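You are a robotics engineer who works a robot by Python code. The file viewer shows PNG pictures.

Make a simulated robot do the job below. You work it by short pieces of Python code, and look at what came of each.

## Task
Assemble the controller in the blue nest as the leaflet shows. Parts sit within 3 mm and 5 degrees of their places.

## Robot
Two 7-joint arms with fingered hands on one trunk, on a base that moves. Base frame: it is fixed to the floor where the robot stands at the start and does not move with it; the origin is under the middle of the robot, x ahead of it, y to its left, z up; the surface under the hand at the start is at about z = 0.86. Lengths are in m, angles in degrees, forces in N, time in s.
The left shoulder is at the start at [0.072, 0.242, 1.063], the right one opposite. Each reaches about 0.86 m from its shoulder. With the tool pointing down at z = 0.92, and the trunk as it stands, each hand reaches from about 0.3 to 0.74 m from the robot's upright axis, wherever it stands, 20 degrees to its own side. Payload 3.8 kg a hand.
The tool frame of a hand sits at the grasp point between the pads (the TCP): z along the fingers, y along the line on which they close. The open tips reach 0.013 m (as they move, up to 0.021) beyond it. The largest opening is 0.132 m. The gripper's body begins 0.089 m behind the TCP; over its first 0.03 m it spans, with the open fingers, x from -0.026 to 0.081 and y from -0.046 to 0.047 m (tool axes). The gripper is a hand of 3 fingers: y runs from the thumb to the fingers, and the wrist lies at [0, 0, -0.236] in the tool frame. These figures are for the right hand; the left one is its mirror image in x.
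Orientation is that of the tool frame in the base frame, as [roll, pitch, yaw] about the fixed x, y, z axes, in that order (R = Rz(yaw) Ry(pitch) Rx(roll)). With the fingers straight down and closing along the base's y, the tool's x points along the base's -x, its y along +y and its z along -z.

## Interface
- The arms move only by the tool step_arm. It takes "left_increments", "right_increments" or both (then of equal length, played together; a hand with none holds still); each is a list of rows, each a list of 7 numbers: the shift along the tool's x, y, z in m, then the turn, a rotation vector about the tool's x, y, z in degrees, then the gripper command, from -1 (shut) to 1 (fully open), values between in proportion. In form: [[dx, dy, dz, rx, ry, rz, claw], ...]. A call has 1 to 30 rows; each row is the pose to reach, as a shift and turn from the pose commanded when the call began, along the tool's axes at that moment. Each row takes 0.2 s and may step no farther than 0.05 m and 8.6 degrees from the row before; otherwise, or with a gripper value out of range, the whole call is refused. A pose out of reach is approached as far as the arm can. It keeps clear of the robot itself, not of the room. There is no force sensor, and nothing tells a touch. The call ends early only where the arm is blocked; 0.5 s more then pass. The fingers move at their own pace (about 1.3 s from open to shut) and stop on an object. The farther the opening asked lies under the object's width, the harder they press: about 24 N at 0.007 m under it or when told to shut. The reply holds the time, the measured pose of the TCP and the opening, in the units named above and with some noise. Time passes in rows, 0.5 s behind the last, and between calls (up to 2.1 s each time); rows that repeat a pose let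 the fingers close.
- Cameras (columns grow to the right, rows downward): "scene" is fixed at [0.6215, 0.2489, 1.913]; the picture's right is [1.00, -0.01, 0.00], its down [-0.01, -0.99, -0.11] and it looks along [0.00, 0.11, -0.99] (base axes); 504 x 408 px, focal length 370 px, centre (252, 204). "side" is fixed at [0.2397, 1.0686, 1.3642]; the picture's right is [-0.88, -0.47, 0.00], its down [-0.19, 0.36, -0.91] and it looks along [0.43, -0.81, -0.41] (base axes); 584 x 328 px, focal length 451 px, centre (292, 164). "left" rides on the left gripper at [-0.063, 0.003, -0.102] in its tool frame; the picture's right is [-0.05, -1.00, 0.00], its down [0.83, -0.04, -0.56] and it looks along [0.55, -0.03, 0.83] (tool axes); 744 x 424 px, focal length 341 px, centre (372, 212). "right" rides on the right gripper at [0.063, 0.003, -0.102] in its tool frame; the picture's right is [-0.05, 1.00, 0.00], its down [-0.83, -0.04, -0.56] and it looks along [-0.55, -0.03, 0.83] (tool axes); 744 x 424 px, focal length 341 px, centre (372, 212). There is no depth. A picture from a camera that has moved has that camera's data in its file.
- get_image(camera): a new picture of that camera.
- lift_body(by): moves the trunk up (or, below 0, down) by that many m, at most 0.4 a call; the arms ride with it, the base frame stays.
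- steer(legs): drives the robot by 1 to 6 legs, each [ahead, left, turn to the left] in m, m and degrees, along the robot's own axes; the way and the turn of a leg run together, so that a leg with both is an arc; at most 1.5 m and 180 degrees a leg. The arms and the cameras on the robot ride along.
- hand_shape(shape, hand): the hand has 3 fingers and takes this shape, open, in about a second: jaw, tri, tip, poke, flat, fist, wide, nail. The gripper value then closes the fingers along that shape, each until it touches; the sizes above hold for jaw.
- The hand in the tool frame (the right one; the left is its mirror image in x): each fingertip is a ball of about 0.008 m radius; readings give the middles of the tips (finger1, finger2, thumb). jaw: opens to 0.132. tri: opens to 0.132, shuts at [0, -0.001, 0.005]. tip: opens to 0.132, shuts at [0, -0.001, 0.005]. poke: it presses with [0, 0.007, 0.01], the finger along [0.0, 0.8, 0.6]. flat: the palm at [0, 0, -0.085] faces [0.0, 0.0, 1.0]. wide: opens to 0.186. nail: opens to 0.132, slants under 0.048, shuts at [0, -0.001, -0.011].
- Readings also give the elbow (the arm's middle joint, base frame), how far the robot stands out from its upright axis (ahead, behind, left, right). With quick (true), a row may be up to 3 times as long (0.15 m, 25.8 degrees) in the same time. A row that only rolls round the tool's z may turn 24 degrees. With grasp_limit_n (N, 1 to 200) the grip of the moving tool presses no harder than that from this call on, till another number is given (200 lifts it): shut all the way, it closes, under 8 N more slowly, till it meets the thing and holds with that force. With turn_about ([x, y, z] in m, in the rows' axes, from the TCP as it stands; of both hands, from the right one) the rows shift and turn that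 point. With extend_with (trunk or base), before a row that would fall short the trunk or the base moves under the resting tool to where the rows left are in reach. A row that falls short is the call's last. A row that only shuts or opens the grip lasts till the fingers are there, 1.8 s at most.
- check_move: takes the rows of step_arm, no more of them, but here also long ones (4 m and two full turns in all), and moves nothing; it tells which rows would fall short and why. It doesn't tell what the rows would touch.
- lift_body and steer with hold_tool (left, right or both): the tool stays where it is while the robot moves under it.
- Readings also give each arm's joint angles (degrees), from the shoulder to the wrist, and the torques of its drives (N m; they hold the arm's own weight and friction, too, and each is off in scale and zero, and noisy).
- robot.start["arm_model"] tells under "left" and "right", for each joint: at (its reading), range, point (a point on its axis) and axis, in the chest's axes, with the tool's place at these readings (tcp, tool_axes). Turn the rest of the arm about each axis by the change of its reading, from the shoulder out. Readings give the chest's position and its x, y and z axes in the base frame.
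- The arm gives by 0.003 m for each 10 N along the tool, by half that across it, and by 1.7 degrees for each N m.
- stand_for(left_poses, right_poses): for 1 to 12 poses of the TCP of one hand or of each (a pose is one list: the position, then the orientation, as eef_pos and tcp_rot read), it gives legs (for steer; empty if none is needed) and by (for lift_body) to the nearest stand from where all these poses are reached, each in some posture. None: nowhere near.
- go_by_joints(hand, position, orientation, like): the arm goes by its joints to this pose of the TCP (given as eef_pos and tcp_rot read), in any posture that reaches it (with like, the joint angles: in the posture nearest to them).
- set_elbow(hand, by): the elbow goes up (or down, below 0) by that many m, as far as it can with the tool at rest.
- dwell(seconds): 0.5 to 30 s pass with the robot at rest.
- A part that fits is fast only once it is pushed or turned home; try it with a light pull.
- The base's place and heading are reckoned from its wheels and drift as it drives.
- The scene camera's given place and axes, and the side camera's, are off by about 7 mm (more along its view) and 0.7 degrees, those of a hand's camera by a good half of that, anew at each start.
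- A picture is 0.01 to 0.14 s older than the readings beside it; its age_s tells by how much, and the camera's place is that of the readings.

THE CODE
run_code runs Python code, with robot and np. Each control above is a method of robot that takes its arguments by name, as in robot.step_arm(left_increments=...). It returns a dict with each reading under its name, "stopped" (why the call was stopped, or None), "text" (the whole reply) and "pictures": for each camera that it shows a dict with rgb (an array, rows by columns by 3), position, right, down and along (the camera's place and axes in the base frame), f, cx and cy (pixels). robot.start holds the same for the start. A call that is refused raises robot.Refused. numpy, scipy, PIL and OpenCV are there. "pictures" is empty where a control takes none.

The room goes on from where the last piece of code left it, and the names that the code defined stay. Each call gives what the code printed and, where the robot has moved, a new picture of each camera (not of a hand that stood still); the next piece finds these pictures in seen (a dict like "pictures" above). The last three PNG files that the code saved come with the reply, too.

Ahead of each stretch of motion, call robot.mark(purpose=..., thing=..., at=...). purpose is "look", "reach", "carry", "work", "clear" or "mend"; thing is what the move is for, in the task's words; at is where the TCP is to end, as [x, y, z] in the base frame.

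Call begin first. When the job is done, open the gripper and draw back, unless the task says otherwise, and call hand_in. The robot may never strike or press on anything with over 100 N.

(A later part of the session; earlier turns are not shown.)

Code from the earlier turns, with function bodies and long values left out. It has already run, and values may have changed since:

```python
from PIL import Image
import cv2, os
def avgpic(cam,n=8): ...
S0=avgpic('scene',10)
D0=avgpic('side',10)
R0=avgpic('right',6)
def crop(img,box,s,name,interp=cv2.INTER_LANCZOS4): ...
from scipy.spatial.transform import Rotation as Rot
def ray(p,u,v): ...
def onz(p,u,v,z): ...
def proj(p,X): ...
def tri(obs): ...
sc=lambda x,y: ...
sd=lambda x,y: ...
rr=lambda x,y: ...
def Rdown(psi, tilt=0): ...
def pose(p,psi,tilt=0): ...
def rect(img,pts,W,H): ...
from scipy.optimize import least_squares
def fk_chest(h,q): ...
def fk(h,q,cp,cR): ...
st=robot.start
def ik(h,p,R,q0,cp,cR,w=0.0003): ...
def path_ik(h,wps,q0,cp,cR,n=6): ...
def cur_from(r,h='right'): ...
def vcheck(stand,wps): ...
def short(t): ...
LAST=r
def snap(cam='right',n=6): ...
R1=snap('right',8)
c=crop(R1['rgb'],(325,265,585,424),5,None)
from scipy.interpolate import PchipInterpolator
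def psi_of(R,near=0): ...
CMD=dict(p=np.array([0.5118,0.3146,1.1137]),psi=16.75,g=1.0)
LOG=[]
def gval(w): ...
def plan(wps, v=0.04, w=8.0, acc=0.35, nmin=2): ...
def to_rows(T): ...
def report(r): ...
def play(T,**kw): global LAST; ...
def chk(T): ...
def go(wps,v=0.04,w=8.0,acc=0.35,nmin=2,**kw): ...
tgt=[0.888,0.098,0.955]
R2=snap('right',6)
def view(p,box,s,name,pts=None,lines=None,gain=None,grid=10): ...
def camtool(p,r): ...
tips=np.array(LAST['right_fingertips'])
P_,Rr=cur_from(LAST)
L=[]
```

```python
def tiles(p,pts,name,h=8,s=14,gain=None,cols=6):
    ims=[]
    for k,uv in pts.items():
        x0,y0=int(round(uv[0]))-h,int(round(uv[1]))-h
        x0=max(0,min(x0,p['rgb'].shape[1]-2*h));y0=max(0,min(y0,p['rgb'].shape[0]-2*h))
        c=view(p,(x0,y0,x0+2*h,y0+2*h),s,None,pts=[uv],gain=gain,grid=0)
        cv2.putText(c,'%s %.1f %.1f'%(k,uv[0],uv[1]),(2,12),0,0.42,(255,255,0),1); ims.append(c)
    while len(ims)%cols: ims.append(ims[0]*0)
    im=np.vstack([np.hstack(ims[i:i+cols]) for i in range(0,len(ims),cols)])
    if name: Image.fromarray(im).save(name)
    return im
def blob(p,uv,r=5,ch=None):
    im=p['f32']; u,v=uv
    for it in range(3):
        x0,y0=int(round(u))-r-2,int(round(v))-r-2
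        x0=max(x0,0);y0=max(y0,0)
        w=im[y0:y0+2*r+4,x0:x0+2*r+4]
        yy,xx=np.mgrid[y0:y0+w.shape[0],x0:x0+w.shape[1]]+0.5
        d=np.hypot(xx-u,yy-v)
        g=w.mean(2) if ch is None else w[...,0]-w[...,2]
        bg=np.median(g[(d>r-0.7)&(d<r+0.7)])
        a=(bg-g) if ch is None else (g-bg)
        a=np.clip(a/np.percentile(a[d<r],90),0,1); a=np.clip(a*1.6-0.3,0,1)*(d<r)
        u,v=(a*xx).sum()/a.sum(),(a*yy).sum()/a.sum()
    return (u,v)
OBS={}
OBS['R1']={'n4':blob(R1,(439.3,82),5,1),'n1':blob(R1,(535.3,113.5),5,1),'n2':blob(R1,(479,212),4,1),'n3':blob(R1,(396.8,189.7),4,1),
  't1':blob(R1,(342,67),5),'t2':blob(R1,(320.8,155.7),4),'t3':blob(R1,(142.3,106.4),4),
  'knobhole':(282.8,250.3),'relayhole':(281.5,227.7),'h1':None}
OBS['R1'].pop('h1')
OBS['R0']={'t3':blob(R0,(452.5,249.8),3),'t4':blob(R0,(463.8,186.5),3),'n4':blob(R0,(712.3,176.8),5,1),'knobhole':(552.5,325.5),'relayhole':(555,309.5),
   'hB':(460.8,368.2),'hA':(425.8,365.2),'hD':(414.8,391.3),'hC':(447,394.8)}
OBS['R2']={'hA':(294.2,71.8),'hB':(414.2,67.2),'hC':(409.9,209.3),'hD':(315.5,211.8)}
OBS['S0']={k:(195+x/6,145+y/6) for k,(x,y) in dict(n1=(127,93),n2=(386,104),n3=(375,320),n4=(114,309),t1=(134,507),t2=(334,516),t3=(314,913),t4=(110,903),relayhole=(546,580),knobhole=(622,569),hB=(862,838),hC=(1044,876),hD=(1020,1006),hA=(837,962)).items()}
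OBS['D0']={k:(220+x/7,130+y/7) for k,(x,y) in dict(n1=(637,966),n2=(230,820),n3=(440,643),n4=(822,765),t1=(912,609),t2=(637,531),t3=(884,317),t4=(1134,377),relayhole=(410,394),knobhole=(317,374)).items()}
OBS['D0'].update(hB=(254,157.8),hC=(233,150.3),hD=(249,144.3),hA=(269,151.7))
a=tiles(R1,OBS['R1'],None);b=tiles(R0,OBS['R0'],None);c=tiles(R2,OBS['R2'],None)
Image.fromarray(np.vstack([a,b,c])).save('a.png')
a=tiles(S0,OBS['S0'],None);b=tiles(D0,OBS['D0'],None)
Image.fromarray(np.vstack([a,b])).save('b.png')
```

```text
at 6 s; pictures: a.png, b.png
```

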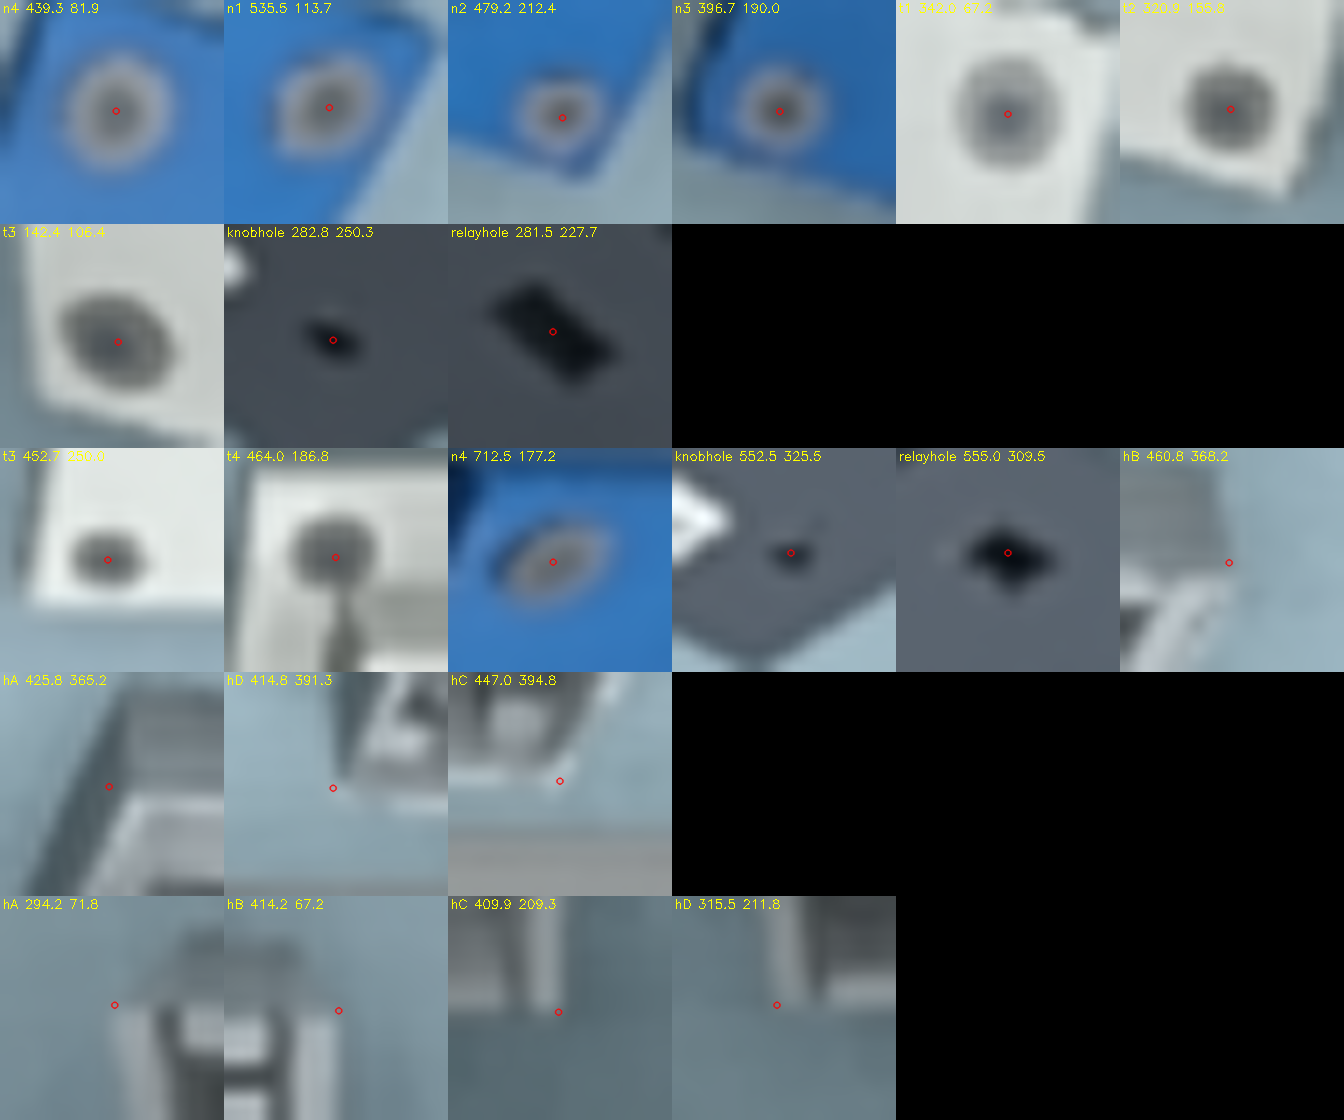

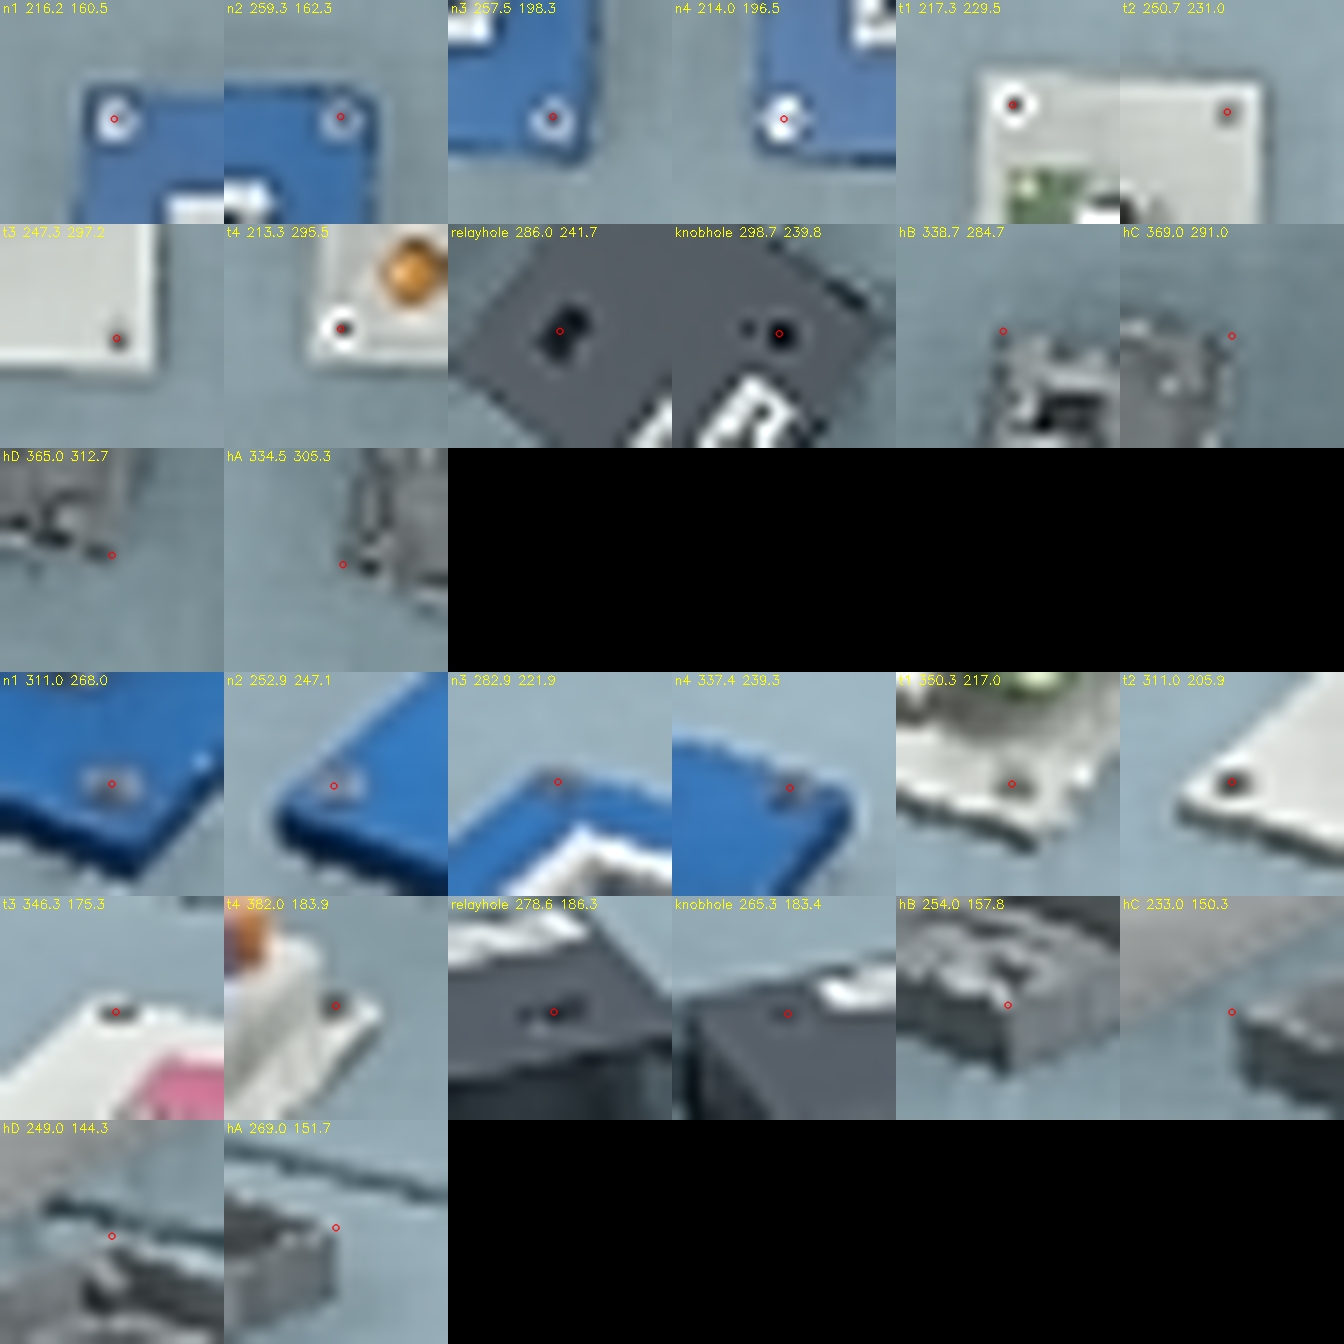

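```python
OBS['R0'].update(hA=(427.2,365.7),hB=(461,369),hD=(415.3,392.2),hC=(446.8,395.4))
OBS['R1']['n2']=(479.2,212.1);OBS['R1']['n3']=(396.7,189.9)
for k in OBS: OBS[k].pop('knobhole',None)
Xn_p=np.array([0.0634,0.003,-0.102]); 
Xn_R=Rot.from_matrix(np.array([[-0.0511,-0.831,-0.5539],[0.9987,-0.042,-0.0292],[0.001,-0.5547,0.832]]))
from scipy.ndimage import map_coordinates
def ball_edges(p,c,a0,a1,r0=22,n=14):
    im=p['f32']; g=(im[...,1]-im[...,0])/(im.sum(2)+1)
    out=[]
    for a in np.radians(np.linspace(a0,a1,n)):
        rs=np.arange(r0-9,r0+9,0.1); u=c[0]+rs*np.cos(a); v=c[1]+rs*np.sin(a)
        f=map_coordinates(im[...,0],[v-0.5,u-0.5],order=3); d=np.gradient(f); i=np.argmax(d)
        out.append((u[i],v[i]))
    return out
VIEWS={}
def addview(name,p,r,free=False):
    P,R=cur_from(r)
    Rc=Rot.from_matrix(np.array([p['right'],p['down'],p['along']]).T)*Xn_R.inv()
    Pc=p['position']-Rc.apply(Xn_p)
    Rm=Rot.concatenate([R,Rc]).mean()
    VIEWS[name]=dict(p=p,P=(P+Pc)/2,R=Rm,free=free,tips=np.array(r['right_fingertips']))
    print(name,'cam-vs-tcp mm',np.round((Pc-P)*1000,2),np.round(np.degrees((Rc*R.inv()).as_rotvec()),2))
addview('R0',R0,st,True); addview('R1',R1,{**r_steer} if 'r_steer' in globals() else {'right_eef_pos':[0.512,0.3146,1.1139],'right_tcp_rot':[-180,-0.1,-163.2],'right_fingertips':st['right_fingertips']}); addview('R2',R2,LAST)
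BALL=[('R2',0,ball_edges(R2,(525,167),140,280)),('R2',1,ball_edges(R2,(514,222.5),135,265)),('R2',2,ball_edges(R2,(244.5,206),-10,-70,n=8)+ball_edges(R2,(244.5,206),-95,-115,n=3)),
      ('R1',0,ball_edges(R1,(597,163),150,290,25)),('R1',1,ball_edges(R1,(577,219),150,260,22)),('R1',2,ball_edges(R1,(183,210),-110,20,23))]
a=view(R2,(200,130,580,270),3,None,pts=sum([b[2] for b in BALL if b[0]=='R2'],[]))
b=view(R1,(140,130,640,270),3,None,pts=sum([b[2] for b in BALL if b[0]=='R1'],[]))
Image.fromarray(a).save('a.png');Image.fromarray(b).save('b.png')
```

```text
R0 cam-vs-tcp mm [-0.1  0.6  0.4] [ 0.   0.1 -0. ]
R1 cam-vs-tcp mm [-0.55  1.19  1.53] [ 0.04 -0.12 -0.17]
R2 cam-vs-tcp mm [-0.65 -0.1   0.08] [-0.12 -0.04 -0.16]
at 6 s; pictures: a.png, b.png
```

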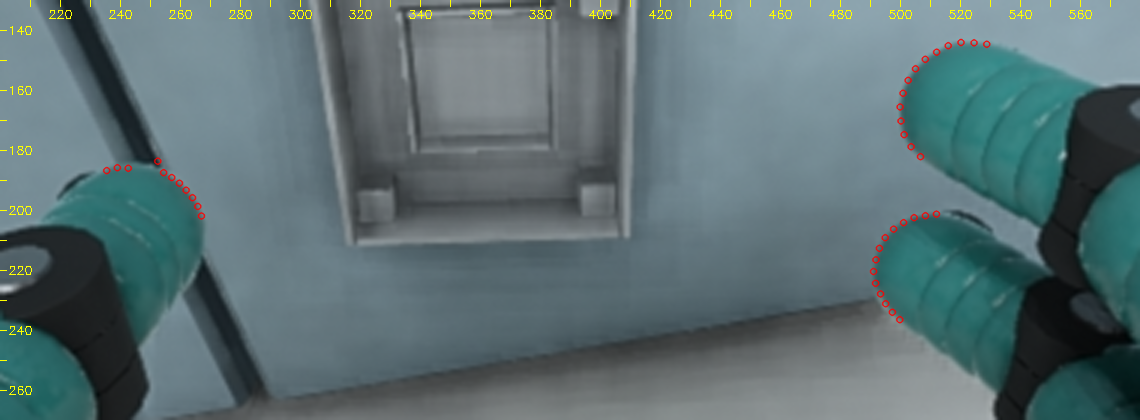

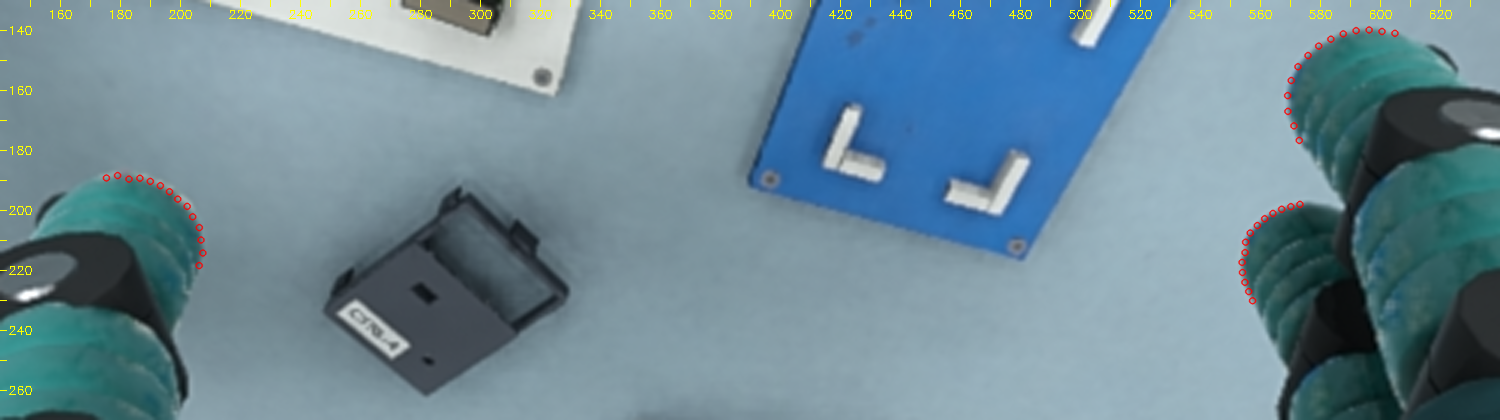

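```python
class Par:
    def __init__(s): s.v={}; s.prior={}; s.sc={}
    def add(s,k,x,sig=None,mu=None,sc=1e-3):
        x=np.atleast_1d(np.array(x,float)); s.v[k]=x; s.sc[k]=np.ones(len(x))*sc
        if sig is not None: s.prior[k]=(np.array(x if mu is None else mu,float).copy(),np.ones(len(x))*sig)
    def pack(s): return np.concatenate([s.v[k] for k in s.v])
    def unpack(s,x):
        o={};i=0
        for k in s.v: n=len(s.v[k]); o[k]=x[i:i+n]; i+=n
        return o
PR=Par(); rad=np.radians
PR.add('X',np.zeros(6),[.003]*3+[rad(.4)]*3)
PR.add('S',np.zeros(6),[.006,.006,.01]+[rad(.6)]*3); PR.add('D',np.zeros(6),[.007]*3+[rad(.6)]*3)
PR.add('rb',[0.0078],0.0006)
PR.add('nest',[0.575,0.43,0.87,rad(-3),0.062,0.052]); PR.add('tray',[0.56,0.195,0.868,rad(-3),0.047,0.094]); PR.add('hous',[0.893,0.098,0.878,rad(-13),0.042,0.03])
PR.add('relayhole',[0.71,0.25,0.885])
def rectpt(q,sx,sy): 
    c,s=np.cos(q[3]),np.sin(q[3]); x,y=sx*q[4],sy*q[5]; return np.array([q[0]+c*x-s*y,q[1]+s*x+c*y,q[2]])
LM={'n1':('nest',-1,1),'n2':('nest',1,1),'n3':('nest',1,-1),'n4':('nest',-1,-1),'t1':('tray',-1,1),'t2':('tray',1,1),'t3':('tray',1,-1),'t4':('tray',-1,-1),'hB':('hous',-1,1),'hC':('hous',1,1),'hD':('hous',1,-1),'hA':('hous',-1,-1)}
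def lm(o,k):
    if k in LM: return rectpt(o[LM[k][0]],*LM[k][1:])
    return o[k]
def handcam(o): return Xn_p+o['X'][:3],Xn_R*Rot.from_rotvec(o['X'][3:])
def mkcam(pos,R,p): 
    M=R.as_matrix(); q={k:p[k] for k in ('f','cx','cy','rgb','f32') if k in p}; q.update(position=pos,right=M[:,0],down=M[:,1],along=M[:,2]); return q
def tcp_of(o,name):
    V=VIEWS[name]; d=o.get('d'+name,np.zeros(6))
    return V['P']+d[:3],Rot.from_rotvec(d[3:])*V['R']
def cam(name,o=None):
    o=o or PR.v
    if name[0] in 'SD':
        p=FIX[name]; d=o[name[0]]
        return mkcam(p['position']+d[:3],Rot.from_matrix(np.array([p['right'],p['down'],p['along']]).T)*Rot.from_rotvec(d[3:]),p)
    P,R=tcp_of(o,name); xp,xR=handcam(o)
    return mkcam(P+R.apply(xp),R*xR,VIEWS[name]['p'])
def toolcam(name,o=None):
    xp,xR=handcam(o or PR.v); return mkcam(xp,xR,VIEWS[name]['p'])
FIX={'S0':S0,'D0':D0}
SIG={}
EXTRA=[]
def resid(x,verbose=False):
    o=PR.unpack(x); R_=[]
    cams={n:cam(n,o) for n in OBS}
    for n,ob in OBS.items():
        for k,uv in ob.items():
            e=proj(cams[n],lm(o,k))-uv; sg=SIG.get((n,k),0.5 if k[0]=='h' or k[0]=='r' else 0.3)
            R_.append(e/sg)
            if verbose and np.abs(e).max()>verbose: print(n,k,np.round(e,2))
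    xp,xR=handcam(o); M=xR.as_matrix()
    for j,(n,i,pts) in enumerate(BALL):
        c=VIEWS[n]['tips'][i]+o['b%d'%j]-xp; pts=np.array(pts)
        d=np.c_[(pts[:,0]-372)/341.3,(pts[:,1]-212)/341.3,np.ones(len(pts))]@M.T; d/=np.linalg.norm(d,axis=1)[:,None]
        e=np.linalg.norm(np.cross(d,c),axis=1)-o['rb'][0]; R_.append(e/0.0003)
        if verbose: print('ball',n,i,np.round(o['b%d'%j]*1000,2),round(e.std()*1000,2))
    for f in EXTRA: R_.append(np.atleast_1d(f(o,cams,verbose)))
    for k,(mu,sg) in PR.prior.items(): R_.append((o[k]-mu)/sg)
    return np.concatenate(R_)
def solve(verbose=0.6,show=None):
    for n,V in VIEWS.items():
        if 'd'+n not in PR.v and n in OBS: PR.add('d'+n,np.zeros(6),[.005,.005,.0005,rad(.12),rad(.12),rad(.5)] if V['free'] else [.0004]*3+[rad(.1)]*3)
    for j in range(len(BALL)):
        if 'b%d'%j not in PR.v: PR.add('b%d'%j,np.zeros(3),0.0005)
    s=least_squares(resid,PR.pack(),x_scale=1e-3,loss='soft_l1',f_scale=2,diff_step=None,max_nfev=30)
    PR.v=PR.unpack(s.x); resid(s.x,verbose)
    sd=PR.unpack(np.sqrt(np.diag(np.linalg.pinv(s.jac.T@s.jac))))
    print('cost',2*s.cost,len(s.fun)-len(s.x))
    for k in PR.v:
        if (show is None and not (k[0]=='b' and k[1:].isdigit())) or (show and k in show): print(k,np.round(PR.v[k]*1000,2),'+-',np.round(sd[k]*1000,2))
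solve()
```

```text
S0 hB [ 0.62 -0.03]
S0 hA [0.45 0.61]
ball R2 0 [-0.84 -0.41 -0.08] 0.12
ball R2 1 [-0.11 -0.51  0.18] 0.14
ball R2 2 [0.29 0.58 0.35] 0.33
ball R1 0 [-0.18  0.01 -0.04] 0.1
ball R1 1 [ 0.38  0.73 -0.14] 0.12
ball R1 2 [ 0.27 -0.22 -0.16] 0.28
cost 66.91257125500584 152
X [ 3.29 -3.48 -2.29  5.21 -2.4  -0.3 ] +- [0.46 0.46 0.56 2.67 2.38 2.15]
S [-2.84 -3.19 19.98 -7.47 -2.21 -3.27] +- [5.17 5.28 2.35 4.93 4.76 2.34]
D [-3.19  6.81 -2.11  1.96 -0.52  1.84] +- [2.57 3.32 3.18 2.7  2.47 3.07]
rb [7.86] +- [0.12]
nest [573.72 425.81 871.32 -56.99  63.1   53.17] +- [0.86 0.96 1.43 2.62 0.24 0.24]
tray [559.89 185.96 869.19 -57.08  47.93  92.99] +- [0.68 0.71 1.5  2.56 0.2  0.32]
hous [ 893.9    84.27  878.76 -236.31   42.08   29.94] +- [0.85 0.57 1.68 3.74 0.35 0.27]
relayhole [713.35 244.83 880.5 ] +- [1.05 0.75 1.65]
dR0 [ 1.53  1.73 -0.04  0.72  0.12 -0.21] +- [1.12 1.49 0.47 1.93 1.88 2.57]
dR1 [ 0.03 -0.1  -0.01 -0.39  0.07 -1.15] +- [0.39 0.39 0.38 1.64 1.65 1.68]
dR2 [-0.02  0.09  0.02  0.02  0.01  0.47] +- [0.4  0.39 0.39 1.73 1.73 1.73]
at 6 s; pictures: none, as the robot has not moved
```

```python
def frame(q): 
    return np.array(q[:3]),Rot.from_euler('z',q[3])
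def loc(q,X): o,R=frame(q); return R.inv().apply(np.asarray(X)-o)
def glob(q,x): o,R=frame(q); return o+R.apply(x)
def ortho(c,q,z,hx,hy,s=10,name=None,gain=None,cx=0,cy=0,step=10,lines=None):
    # top view in frame q at height z: picture up=+x, left=+y ; s px per mm
    H,W=int(2*hx*s),int(2*hy*s)
    yy,xx=np.mgrid[0:H,0:W]+0.5
    L=np.stack([(cx+hx-yy/s)/1000,(cy+hy-xx/s)/1000,0*xx],-1).reshape(-1,3)
    X=glob(q,L); X[:,2]=z
    uv=proj(c,X).reshape(H,W,2).astype(np.float32)-0.5
    im=cv2.remap(c['f32'] if 'f32' in c else c['rgb'].astype(np.float32),uv[...,0],uv[...,1],cv2.INTER_CUBIC)
    if gain is not None: im=255*np.clip((im-gain[0])/(gain[1]-gain[0]),0,1)**(gain[2] if len(gain)>2 else 1)
    im=np.ascontiguousarray(np.clip(im,0,255).astype(np.uint8))
    for a in range(int(np.ceil((cx-hx)/step))*step,int(cx+hx)+1,step):
        for b in range(int(np.ceil((cy-hy)/step))*step,int(cy+hy)+1,step):
            cv2.drawMarker(im,(int((cy+hy-b)*s),int((cx+hx-a)*s)),(255,255,0),cv2.MARKER_CROSS,5,1)
        cv2.putText(im,str(a),(2,int((cx+hx-a)*s)+4),0,0.45,(255,255,0),1)
    for b in range(int(np.ceil((cy-hy)/step))*step,int(cy+hy)+1,step): cv2.putText(im,str(b),(int((cy+hy-b)*s)-10,14),0,0.45,(255,255,0),1)
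    for Ln in (lines or []):
        P=[(int(((cy+hy-b)*s-.5)*16),int(((cx+hx-a)*s-.5)*16)) for a,b in Ln]
        for a,b in zip(P[:-1],P[1:]): cv2.line(im,a,b,(255,0,0),1,cv2.LINE_AA,4)
    if name: Image.fromarray(im).save(name)
    return im
def rc(x0,x1,y0,y1): return [(x0,y0),(x1,y0),(x1,y1),(x0,y1),(x0,y0)]
c1=cam('R1');c2=cam('R2')
ortho(c1,PR.v['nest'],0.8765,70,60,8,'a.png',lines=[rc(-42,42,-30,30)])
ortho(c2,PR.v['hous'],PR.v['hous'][2],50,40,10,'b.png',gain=(50,200))
q=PR.v['hous']
for dz in (0.013,0.015,0.017): print(dz,proj(c2,rectpt(q,-1,1)-[0,0,dz]),proj(c2,rectpt(q,-1,-1)-[0,0,dz]),proj(cam('D0'),rectpt(q,-1,1)-[0,0,dz]),proj(cam('R0'),rectpt(q,-1,-1)-[0,0,dz]))
view(R1,(380,60,560,225),7,'c.png')
```

```text
0.013 [411.665   62.2468] [298.8454  66.6512] [254.0779 162.2353] [426.5928 358.4582]
0.015 [411.3096  61.547 ] [299.5195  65.9165] [254.1041 162.902 ] [426.4412 357.4068]
0.017 [410.9607  60.86  ] [300.1814  65.195 ] [254.1303 163.5679] [426.2905 356.3614]
at 6 s; pictures: a.png, b.png, c.png
```

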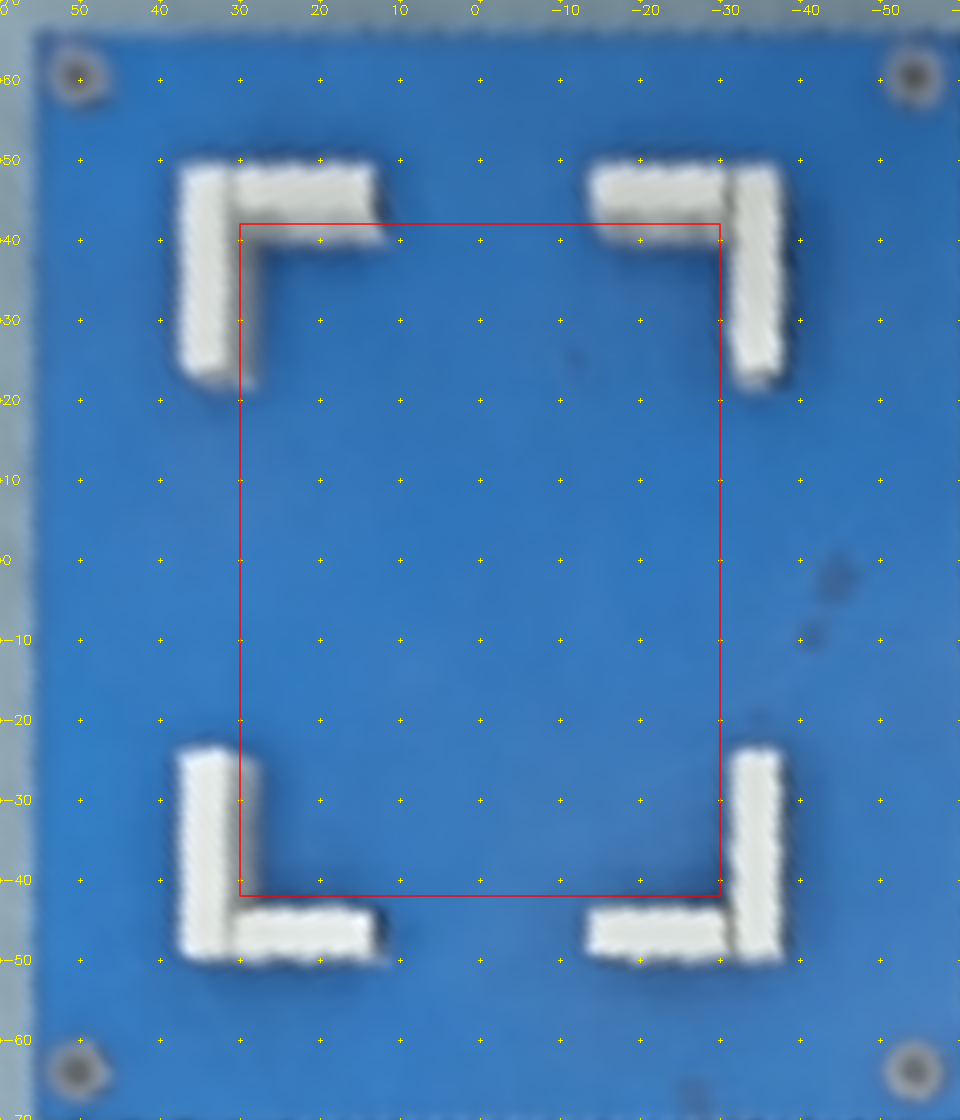

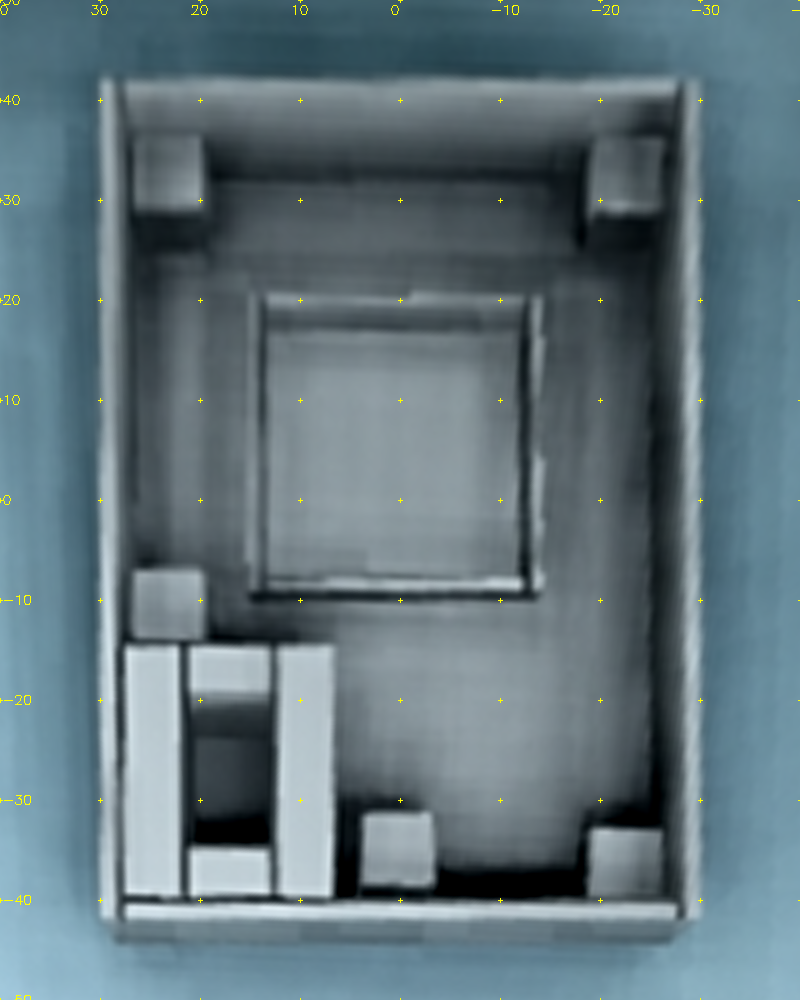

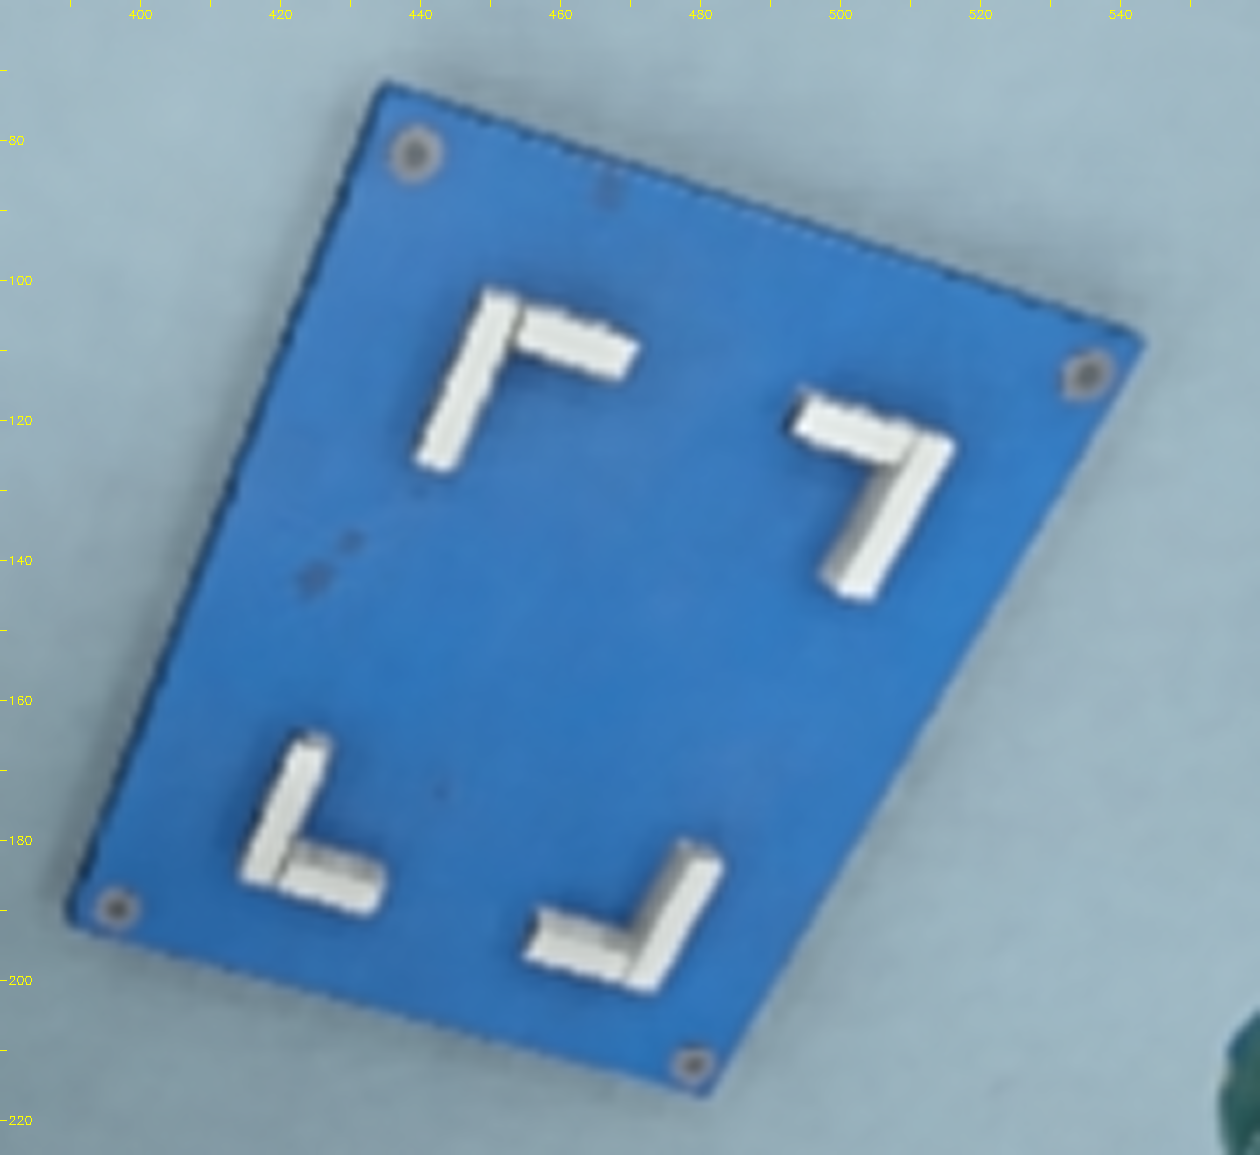

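```python
q=PR.v['hous']; g=glob(q,[0,0.001,0]); g[2]=0.879
robot.mark(purpose="reach",thing="grey housing base",at=list(map(float,g)))
ps=np.degrees(q[3])-0.2
r=go([(g+[0,0,0.03],ps,gval(0.078)),(g,ps,gval(0.078))],v=0.025,acc=0.3)
R3=snap('right',6); addview('R3',R3,LAST)
c3=cam('R3')
view(R3,(200,60,580,330),4,'a.png',lines=[proj(c3,np.array([rectpt(q,a,b) for a,b in [(-1,-1),(-1,1),(1,1),(1,-1),(-1,-1)]]))])
```

```text
6 rows
t 7.2 stopped None pos [0.8933 0.0847 0.8786] err mm [-0.8 -0.5 -0.4] psi -13.60/-13.74 tilt [ 0.17 -0.14] gap 0.0783
   q [113.4, 57.6, -80.9, 47.6, 98.3, -90.1, -44.4] tau [17.33, 3.79, 4.24, -0.44, -0.01, 0.17, 0.06] tips [[0.0121, 0.0469, 0.005], [-0.0128, 0.0479, 0.0038], [0.0008, -0.0483, 0.004]]
R3 cam-vs-tcp mm [1.3  0.43 0.12] [ 0.08 -0.01 -0.13]
at 7 s; pictures: scene, right, side, a.png
```

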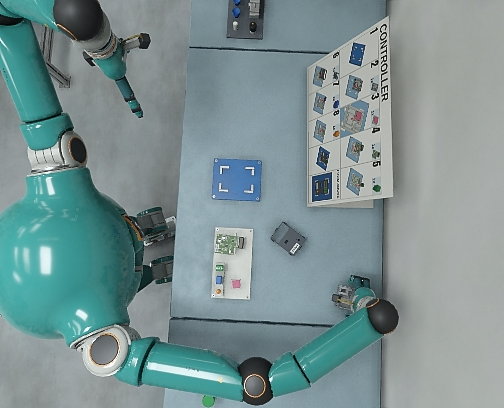

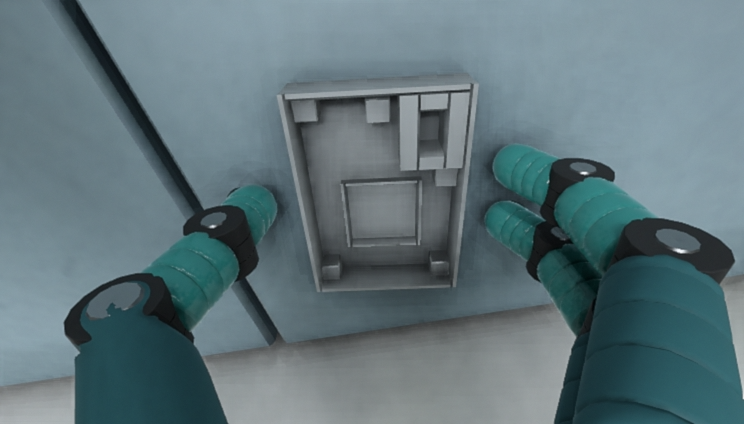

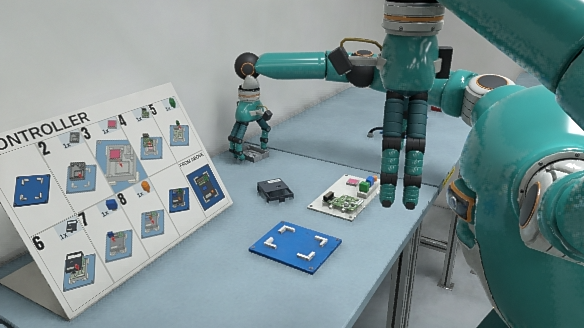

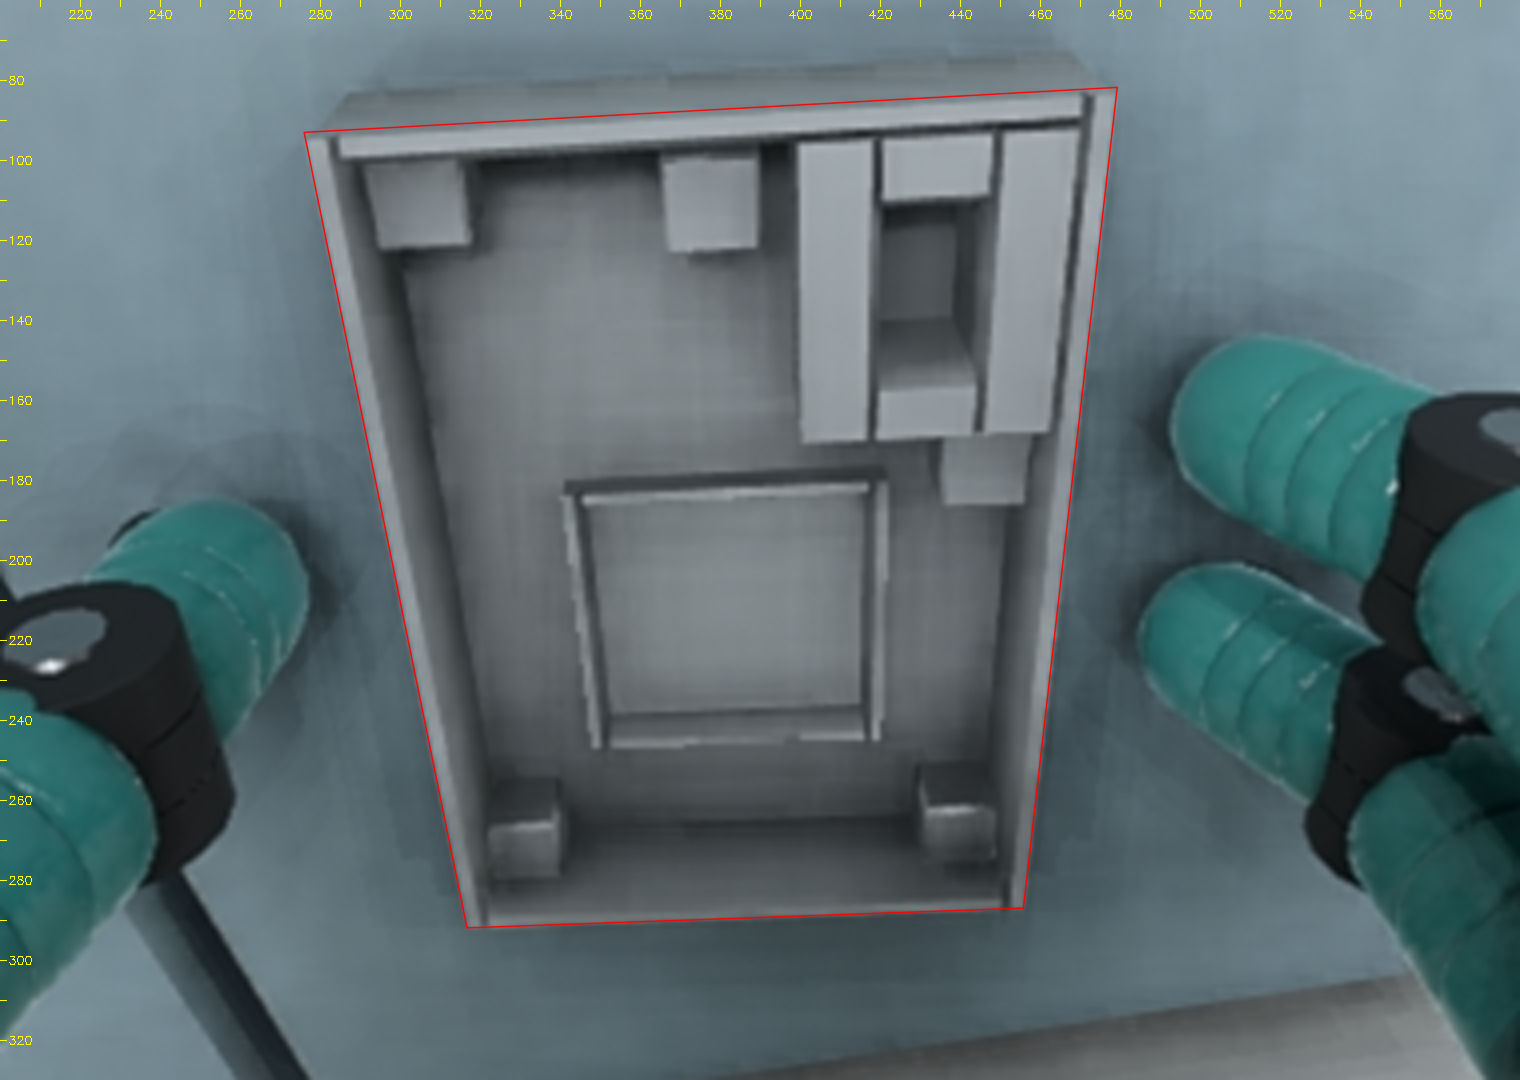

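```python
OBS['R3']={'hA':(276.8,94.3),'hB':(478.5,83.0),'hC':(456,287.7),'hD':(316.8,292.2)}
OBS['R2'].update(hA=(294.3,72.1),hB=(414.1,67.4),hD=(315.4,211.9))
BALL+=[('R3',0,ball_edges(R3,(517,167),140,280)),('R3',1,ball_edges(R3,(507,222.5),135,265)),('R3',2,ball_edges(R3,(254,207),-115,10))]
solve(show=['X','nest','hous','tray','dR2','dR3'])
c2,c3=cam('R2'),cam('R3'); q=PR.v['hous']
for k,(a,b) in dict(sockTL=((367.8,73.5),(399.3,95.5)),sockBL=((369.2,123),(400.5,170.8)),sockBR=((408.2,121.7),(462.3,167.8)),
   holeTL=((380.4,83.6),(420.5,110.3)),holeTR=((396.4,83.2),(447.6,108.9)),holeBL=((380.8,113),(419.8,157.3)),holeBR=((396.2,112.5),(443.8,156)),
   p1BL=((304,90.2),(294.8,122.2)),p1BR=((318,90),(318,121.2)),p2BL=((349,92),(367,123)),p2BR=((362.5,91.6),(390,121.8)),p3BL=((393.3,135.6),(435.7,186)),p3BR=((406.4,135.3),(456,185.4)),
   recTL=((332.3,134),(340.6,183.3)),recTR=((386,132.3),(422.3,180)),recBL=((337.2,181.3),(347.8,247.3)),recBR=((386,179.8),(420,245)),
   floorBL=((340.2,175.8),(352,238.5)),floorBR=((382.5,174.6),(415.2,236.5)),botB=((411.3,62.2),(467,73))).items():
    X,e=tri([(c2,*a),(c3,*b)]); print(k,np.round(loc(q,X)*1000,1),e)
for dz in (0.013,0.014,0.015): print(dz,proj(c3,rectpt(q,-1,1)-[0,0,dz]),proj(c3,rectpt(q,-1,-1)-[0,0,dz]))
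ortho(c3,q,q[2],50,40,12,'b.png',gain=(40,190))
view(R3,(270,60,490,180),7,'a.png',gain=(40,190))
```

```text
S0 hB [ 0.61 -0.03]
S0 hA [0.45 0.6 ]
ball R2 0 [-0.82 -0.5  -0.08] 0.09
ball R2 1 [-0.14 -0.62  0.15] 0.11
ball R2 2 [0.34 0.57 0.37] 0.33
ball R1 0 [-0.13 -0.02 -0.04] 0.09
ball R1 1 [ 0.35  0.67 -0.15] 0.14
ball R1 2 [ 0.29 -0.21 -0.17] 0.32
ball R3 0 [-0.62  0.59 -0.38] 0.13
ball R3 1 [ 0.95 -0.37  0.77] 0.71
ball R3 2 [-0.25  0.03 -0.23] 0.88
cost 184.8743144419521 202
X [ 3.3  -3.52 -2.56  5.59 -2.25 -0.33] +- [0.38 0.38 0.49 2.07 2.1  2.04]
nest [573.69 425.9  871.3  -56.86  63.15  53.21] +- [0.77 0.86 1.2  2.55 0.22 0.22]
tray [559.9  185.87 869.14 -56.88  47.96  93.06] +- [0.6  0.66 1.2  2.48 0.19 0.29]
hous [ 894.2    84.17  878.65 -235.88   42.13   29.96] +- [0.64 0.39 1.06 2.87 0.28 0.22]
dR2 [ 0.1   0.06  0.03  0.02 -0.18  0.54] +- [0.31 0.3  0.37 1.68 1.69 1.6 ]
dR3 [-0.13  0.02 -0.02 -0.13  0.56 -0.05] +- [0.32 0.31 0.36 1.7  1.71 1.57]
sockTL [-40.    6.8   0.1] [array([-0.2,  0.3]), array([ 0.3, -0.5])]
sockBL [-14.9   6.7   0.4] [array([ 0.2, -0.1]), array([-0.4,  0.2])]
sockBR [-14.5  27.8  -0.6] [array([ 0.1, -0.1]), array([-0.1,  0.1])]
holeTL [-35.   13.1   0. ] [array([ 0., -0.]), array([-0. ,  0.1])]
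holeTR [-35.   21.3   0.3] [array([ 0.1, -0.1]), array([-0.1,  0.2])]
holeBL [-20.9  12.9   3.2] [array([-0.,  0.]), array([ 0.1, -0.1])]
holeBR [-20.2  21.    1.4] [array([-0.2,  0.2]), array([ 0.3, -0.3])]
p1BL [-32.3 -27.   -3.4] [array([0.2, 0.1]), array([-0.3, -0.1])]
p1BR [-32.  -19.7  -4.2] [array([0.3, 0. ]), array([-0.5, -0.1])]
p2BL [-30.   -3.7  -5.8] [array([-0.,  0.]), array([ 0.1, -0. ])]
p2BR [-30.4   3.7  -4.1] [array([ 0.2, -0.2]), array([-0.3,  0.3])]
p3BL [-4.9 19.9 -5.6] [array([ 0.1, -0.1]), array([-0.2,  0.2])]
p3BR [-4.9 27.4 -5.6] [array([ 0.1, -0.1]), array([-0.1,  0.1])]
recTL [ -5.2 -15.6 -10.7] [array([ 0.1, -0. ]), array([-0.2,  0. ])]
recTR [ -5.   15.8 -10.7] [array([-0.1,  0.1]), array([ 0.2, -0.1])]
recBL [ 25.8 -15.6 -10. ] [array([-0.,  0.]), array([ 0., -0.])]
recBR [25.3 15.3 -9. ] [array([-0.,  0.]), array([ 0., -0.])]
floorBL [ 23.7 -13.8 -13.3] [array([-0.,  0.]), array([ 0., -0.])]
floorBR [ 23.   13.4 -11.9] [array([ 0.2, -0.1]), array([-0.3,  0.2])]
botB [-41.8  30.1 -15.5] [array([-0. ,  0.1]), array([ 0. , -0.1])]
0.013 [468.5241  73.5492] [285.8885  83.879 ]
0.014 [467.8165  72.8939] [286.5324  83.1597]
0.015 [467.1194  72.2484] [287.1668  82.4508]
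at 7 s; pictures: b.png, a.png
```

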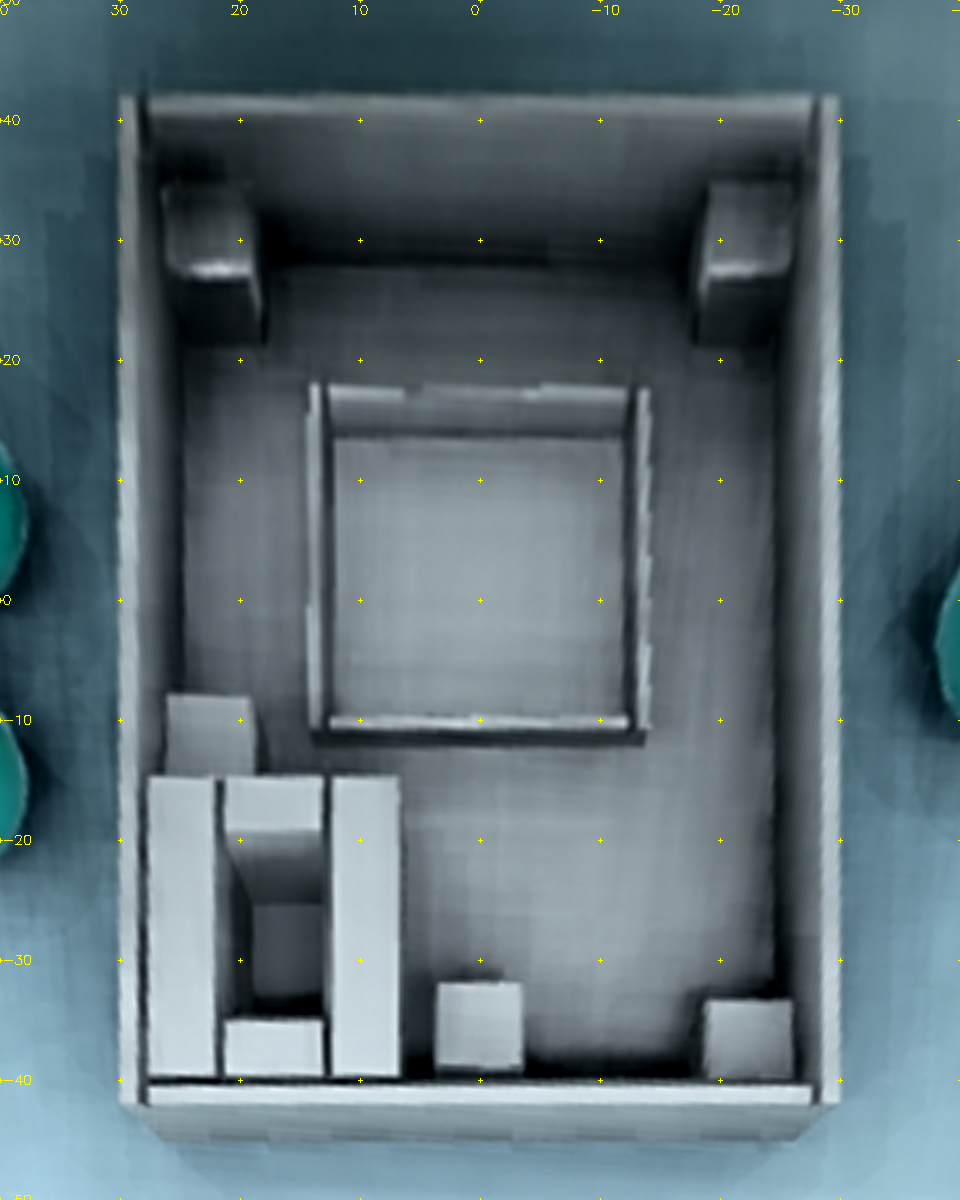

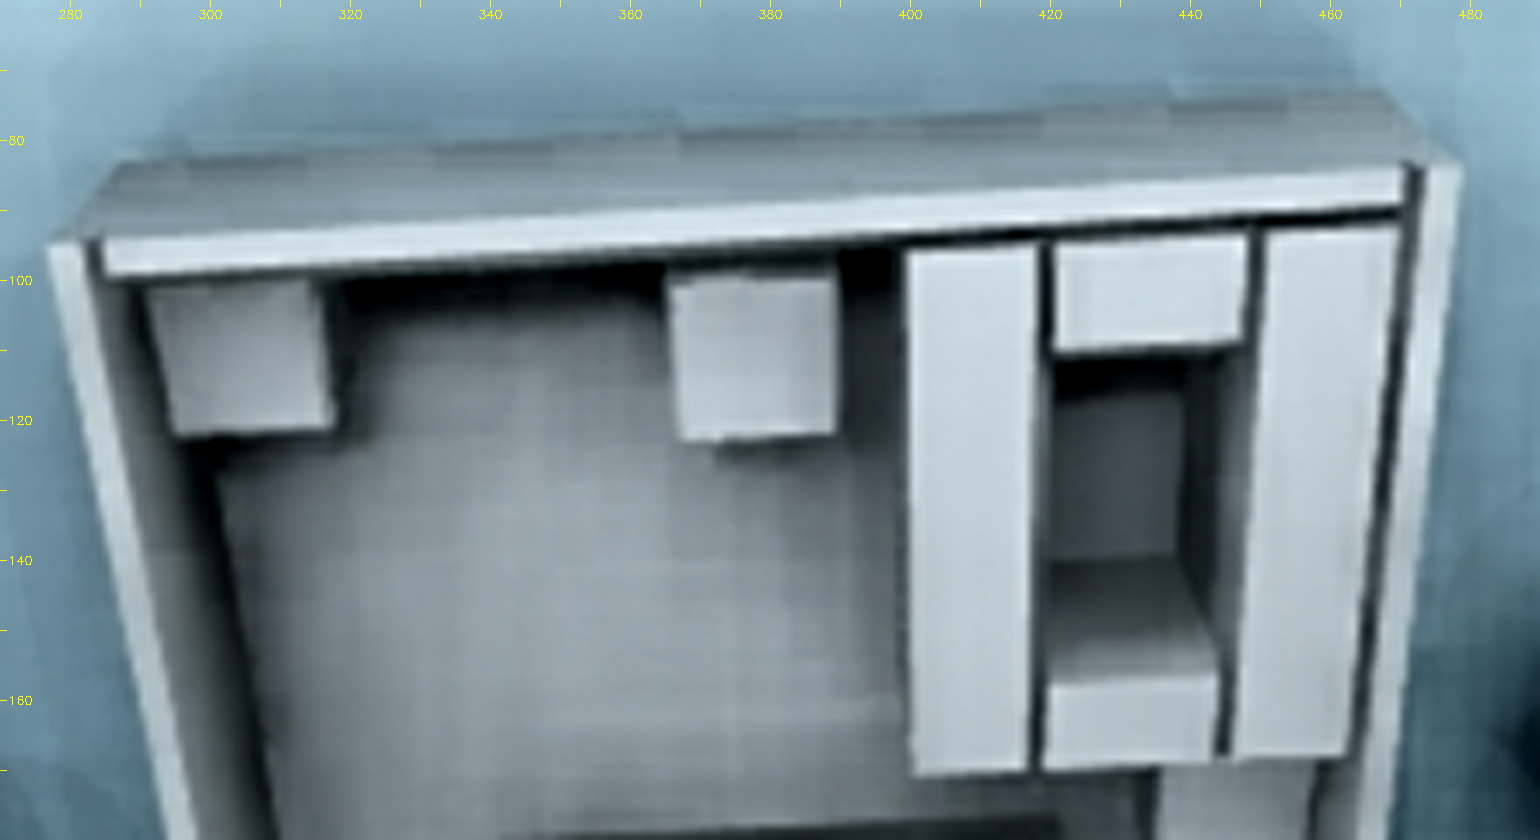

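```python
BALL=[b for b in BALL if not (b[0]=='R3' and b[1]>0)]
for k in ('b7','b8'): PR.v.pop(k);PR.prior.pop(k)
def grip(g,lim=None,n=1):
    T=np.array([np.r_[CMD['p'],CMD['psi'],g]]*n)
    return play(T,**({'grasp_limit_n':lim} if lim else {}))
robot.mark(purpose="reach",thing="grey housing base",at=list(map(float,CMD['p'])))
r=grip(-1,15)
R4=snap('right',6); addview('R4',R4,LAST)
c4=cam('R4'); q=PR.v['hous']
view(R4,(200,60,580,330),4,'a.png',lines=[proj(c4,np.array([rectpt(q,a,b) for a,b in [(-1,-1),(-1,1),(1,1),(1,-1),(-1,-1)]]))])
```

```text
t 8.8 stopped None pos [0.8933 0.085  0.8785] err mm [-0.8 -0.2 -0.5] psi -13.60/-13.74 tilt [ 0.17 -0.14] gap 0.055
   q [113.4, 57.5, -80.9, 47.6, 98.3, -90.1, -44.4] tau [17.64, 4.25, 4.22, -0.74, 0.03, 0.13, 0.02] tips [[0.0119, 0.0346, 0.0051], [-0.0123, 0.0346, 0.005], [0.0004, -0.0361, 0.0049]]
R4 cam-vs-tcp mm [1.31 0.44 0.12] [ 0.07 -0.01 -0.11]
at 9 s; pictures: scene, right, side, a.png
```

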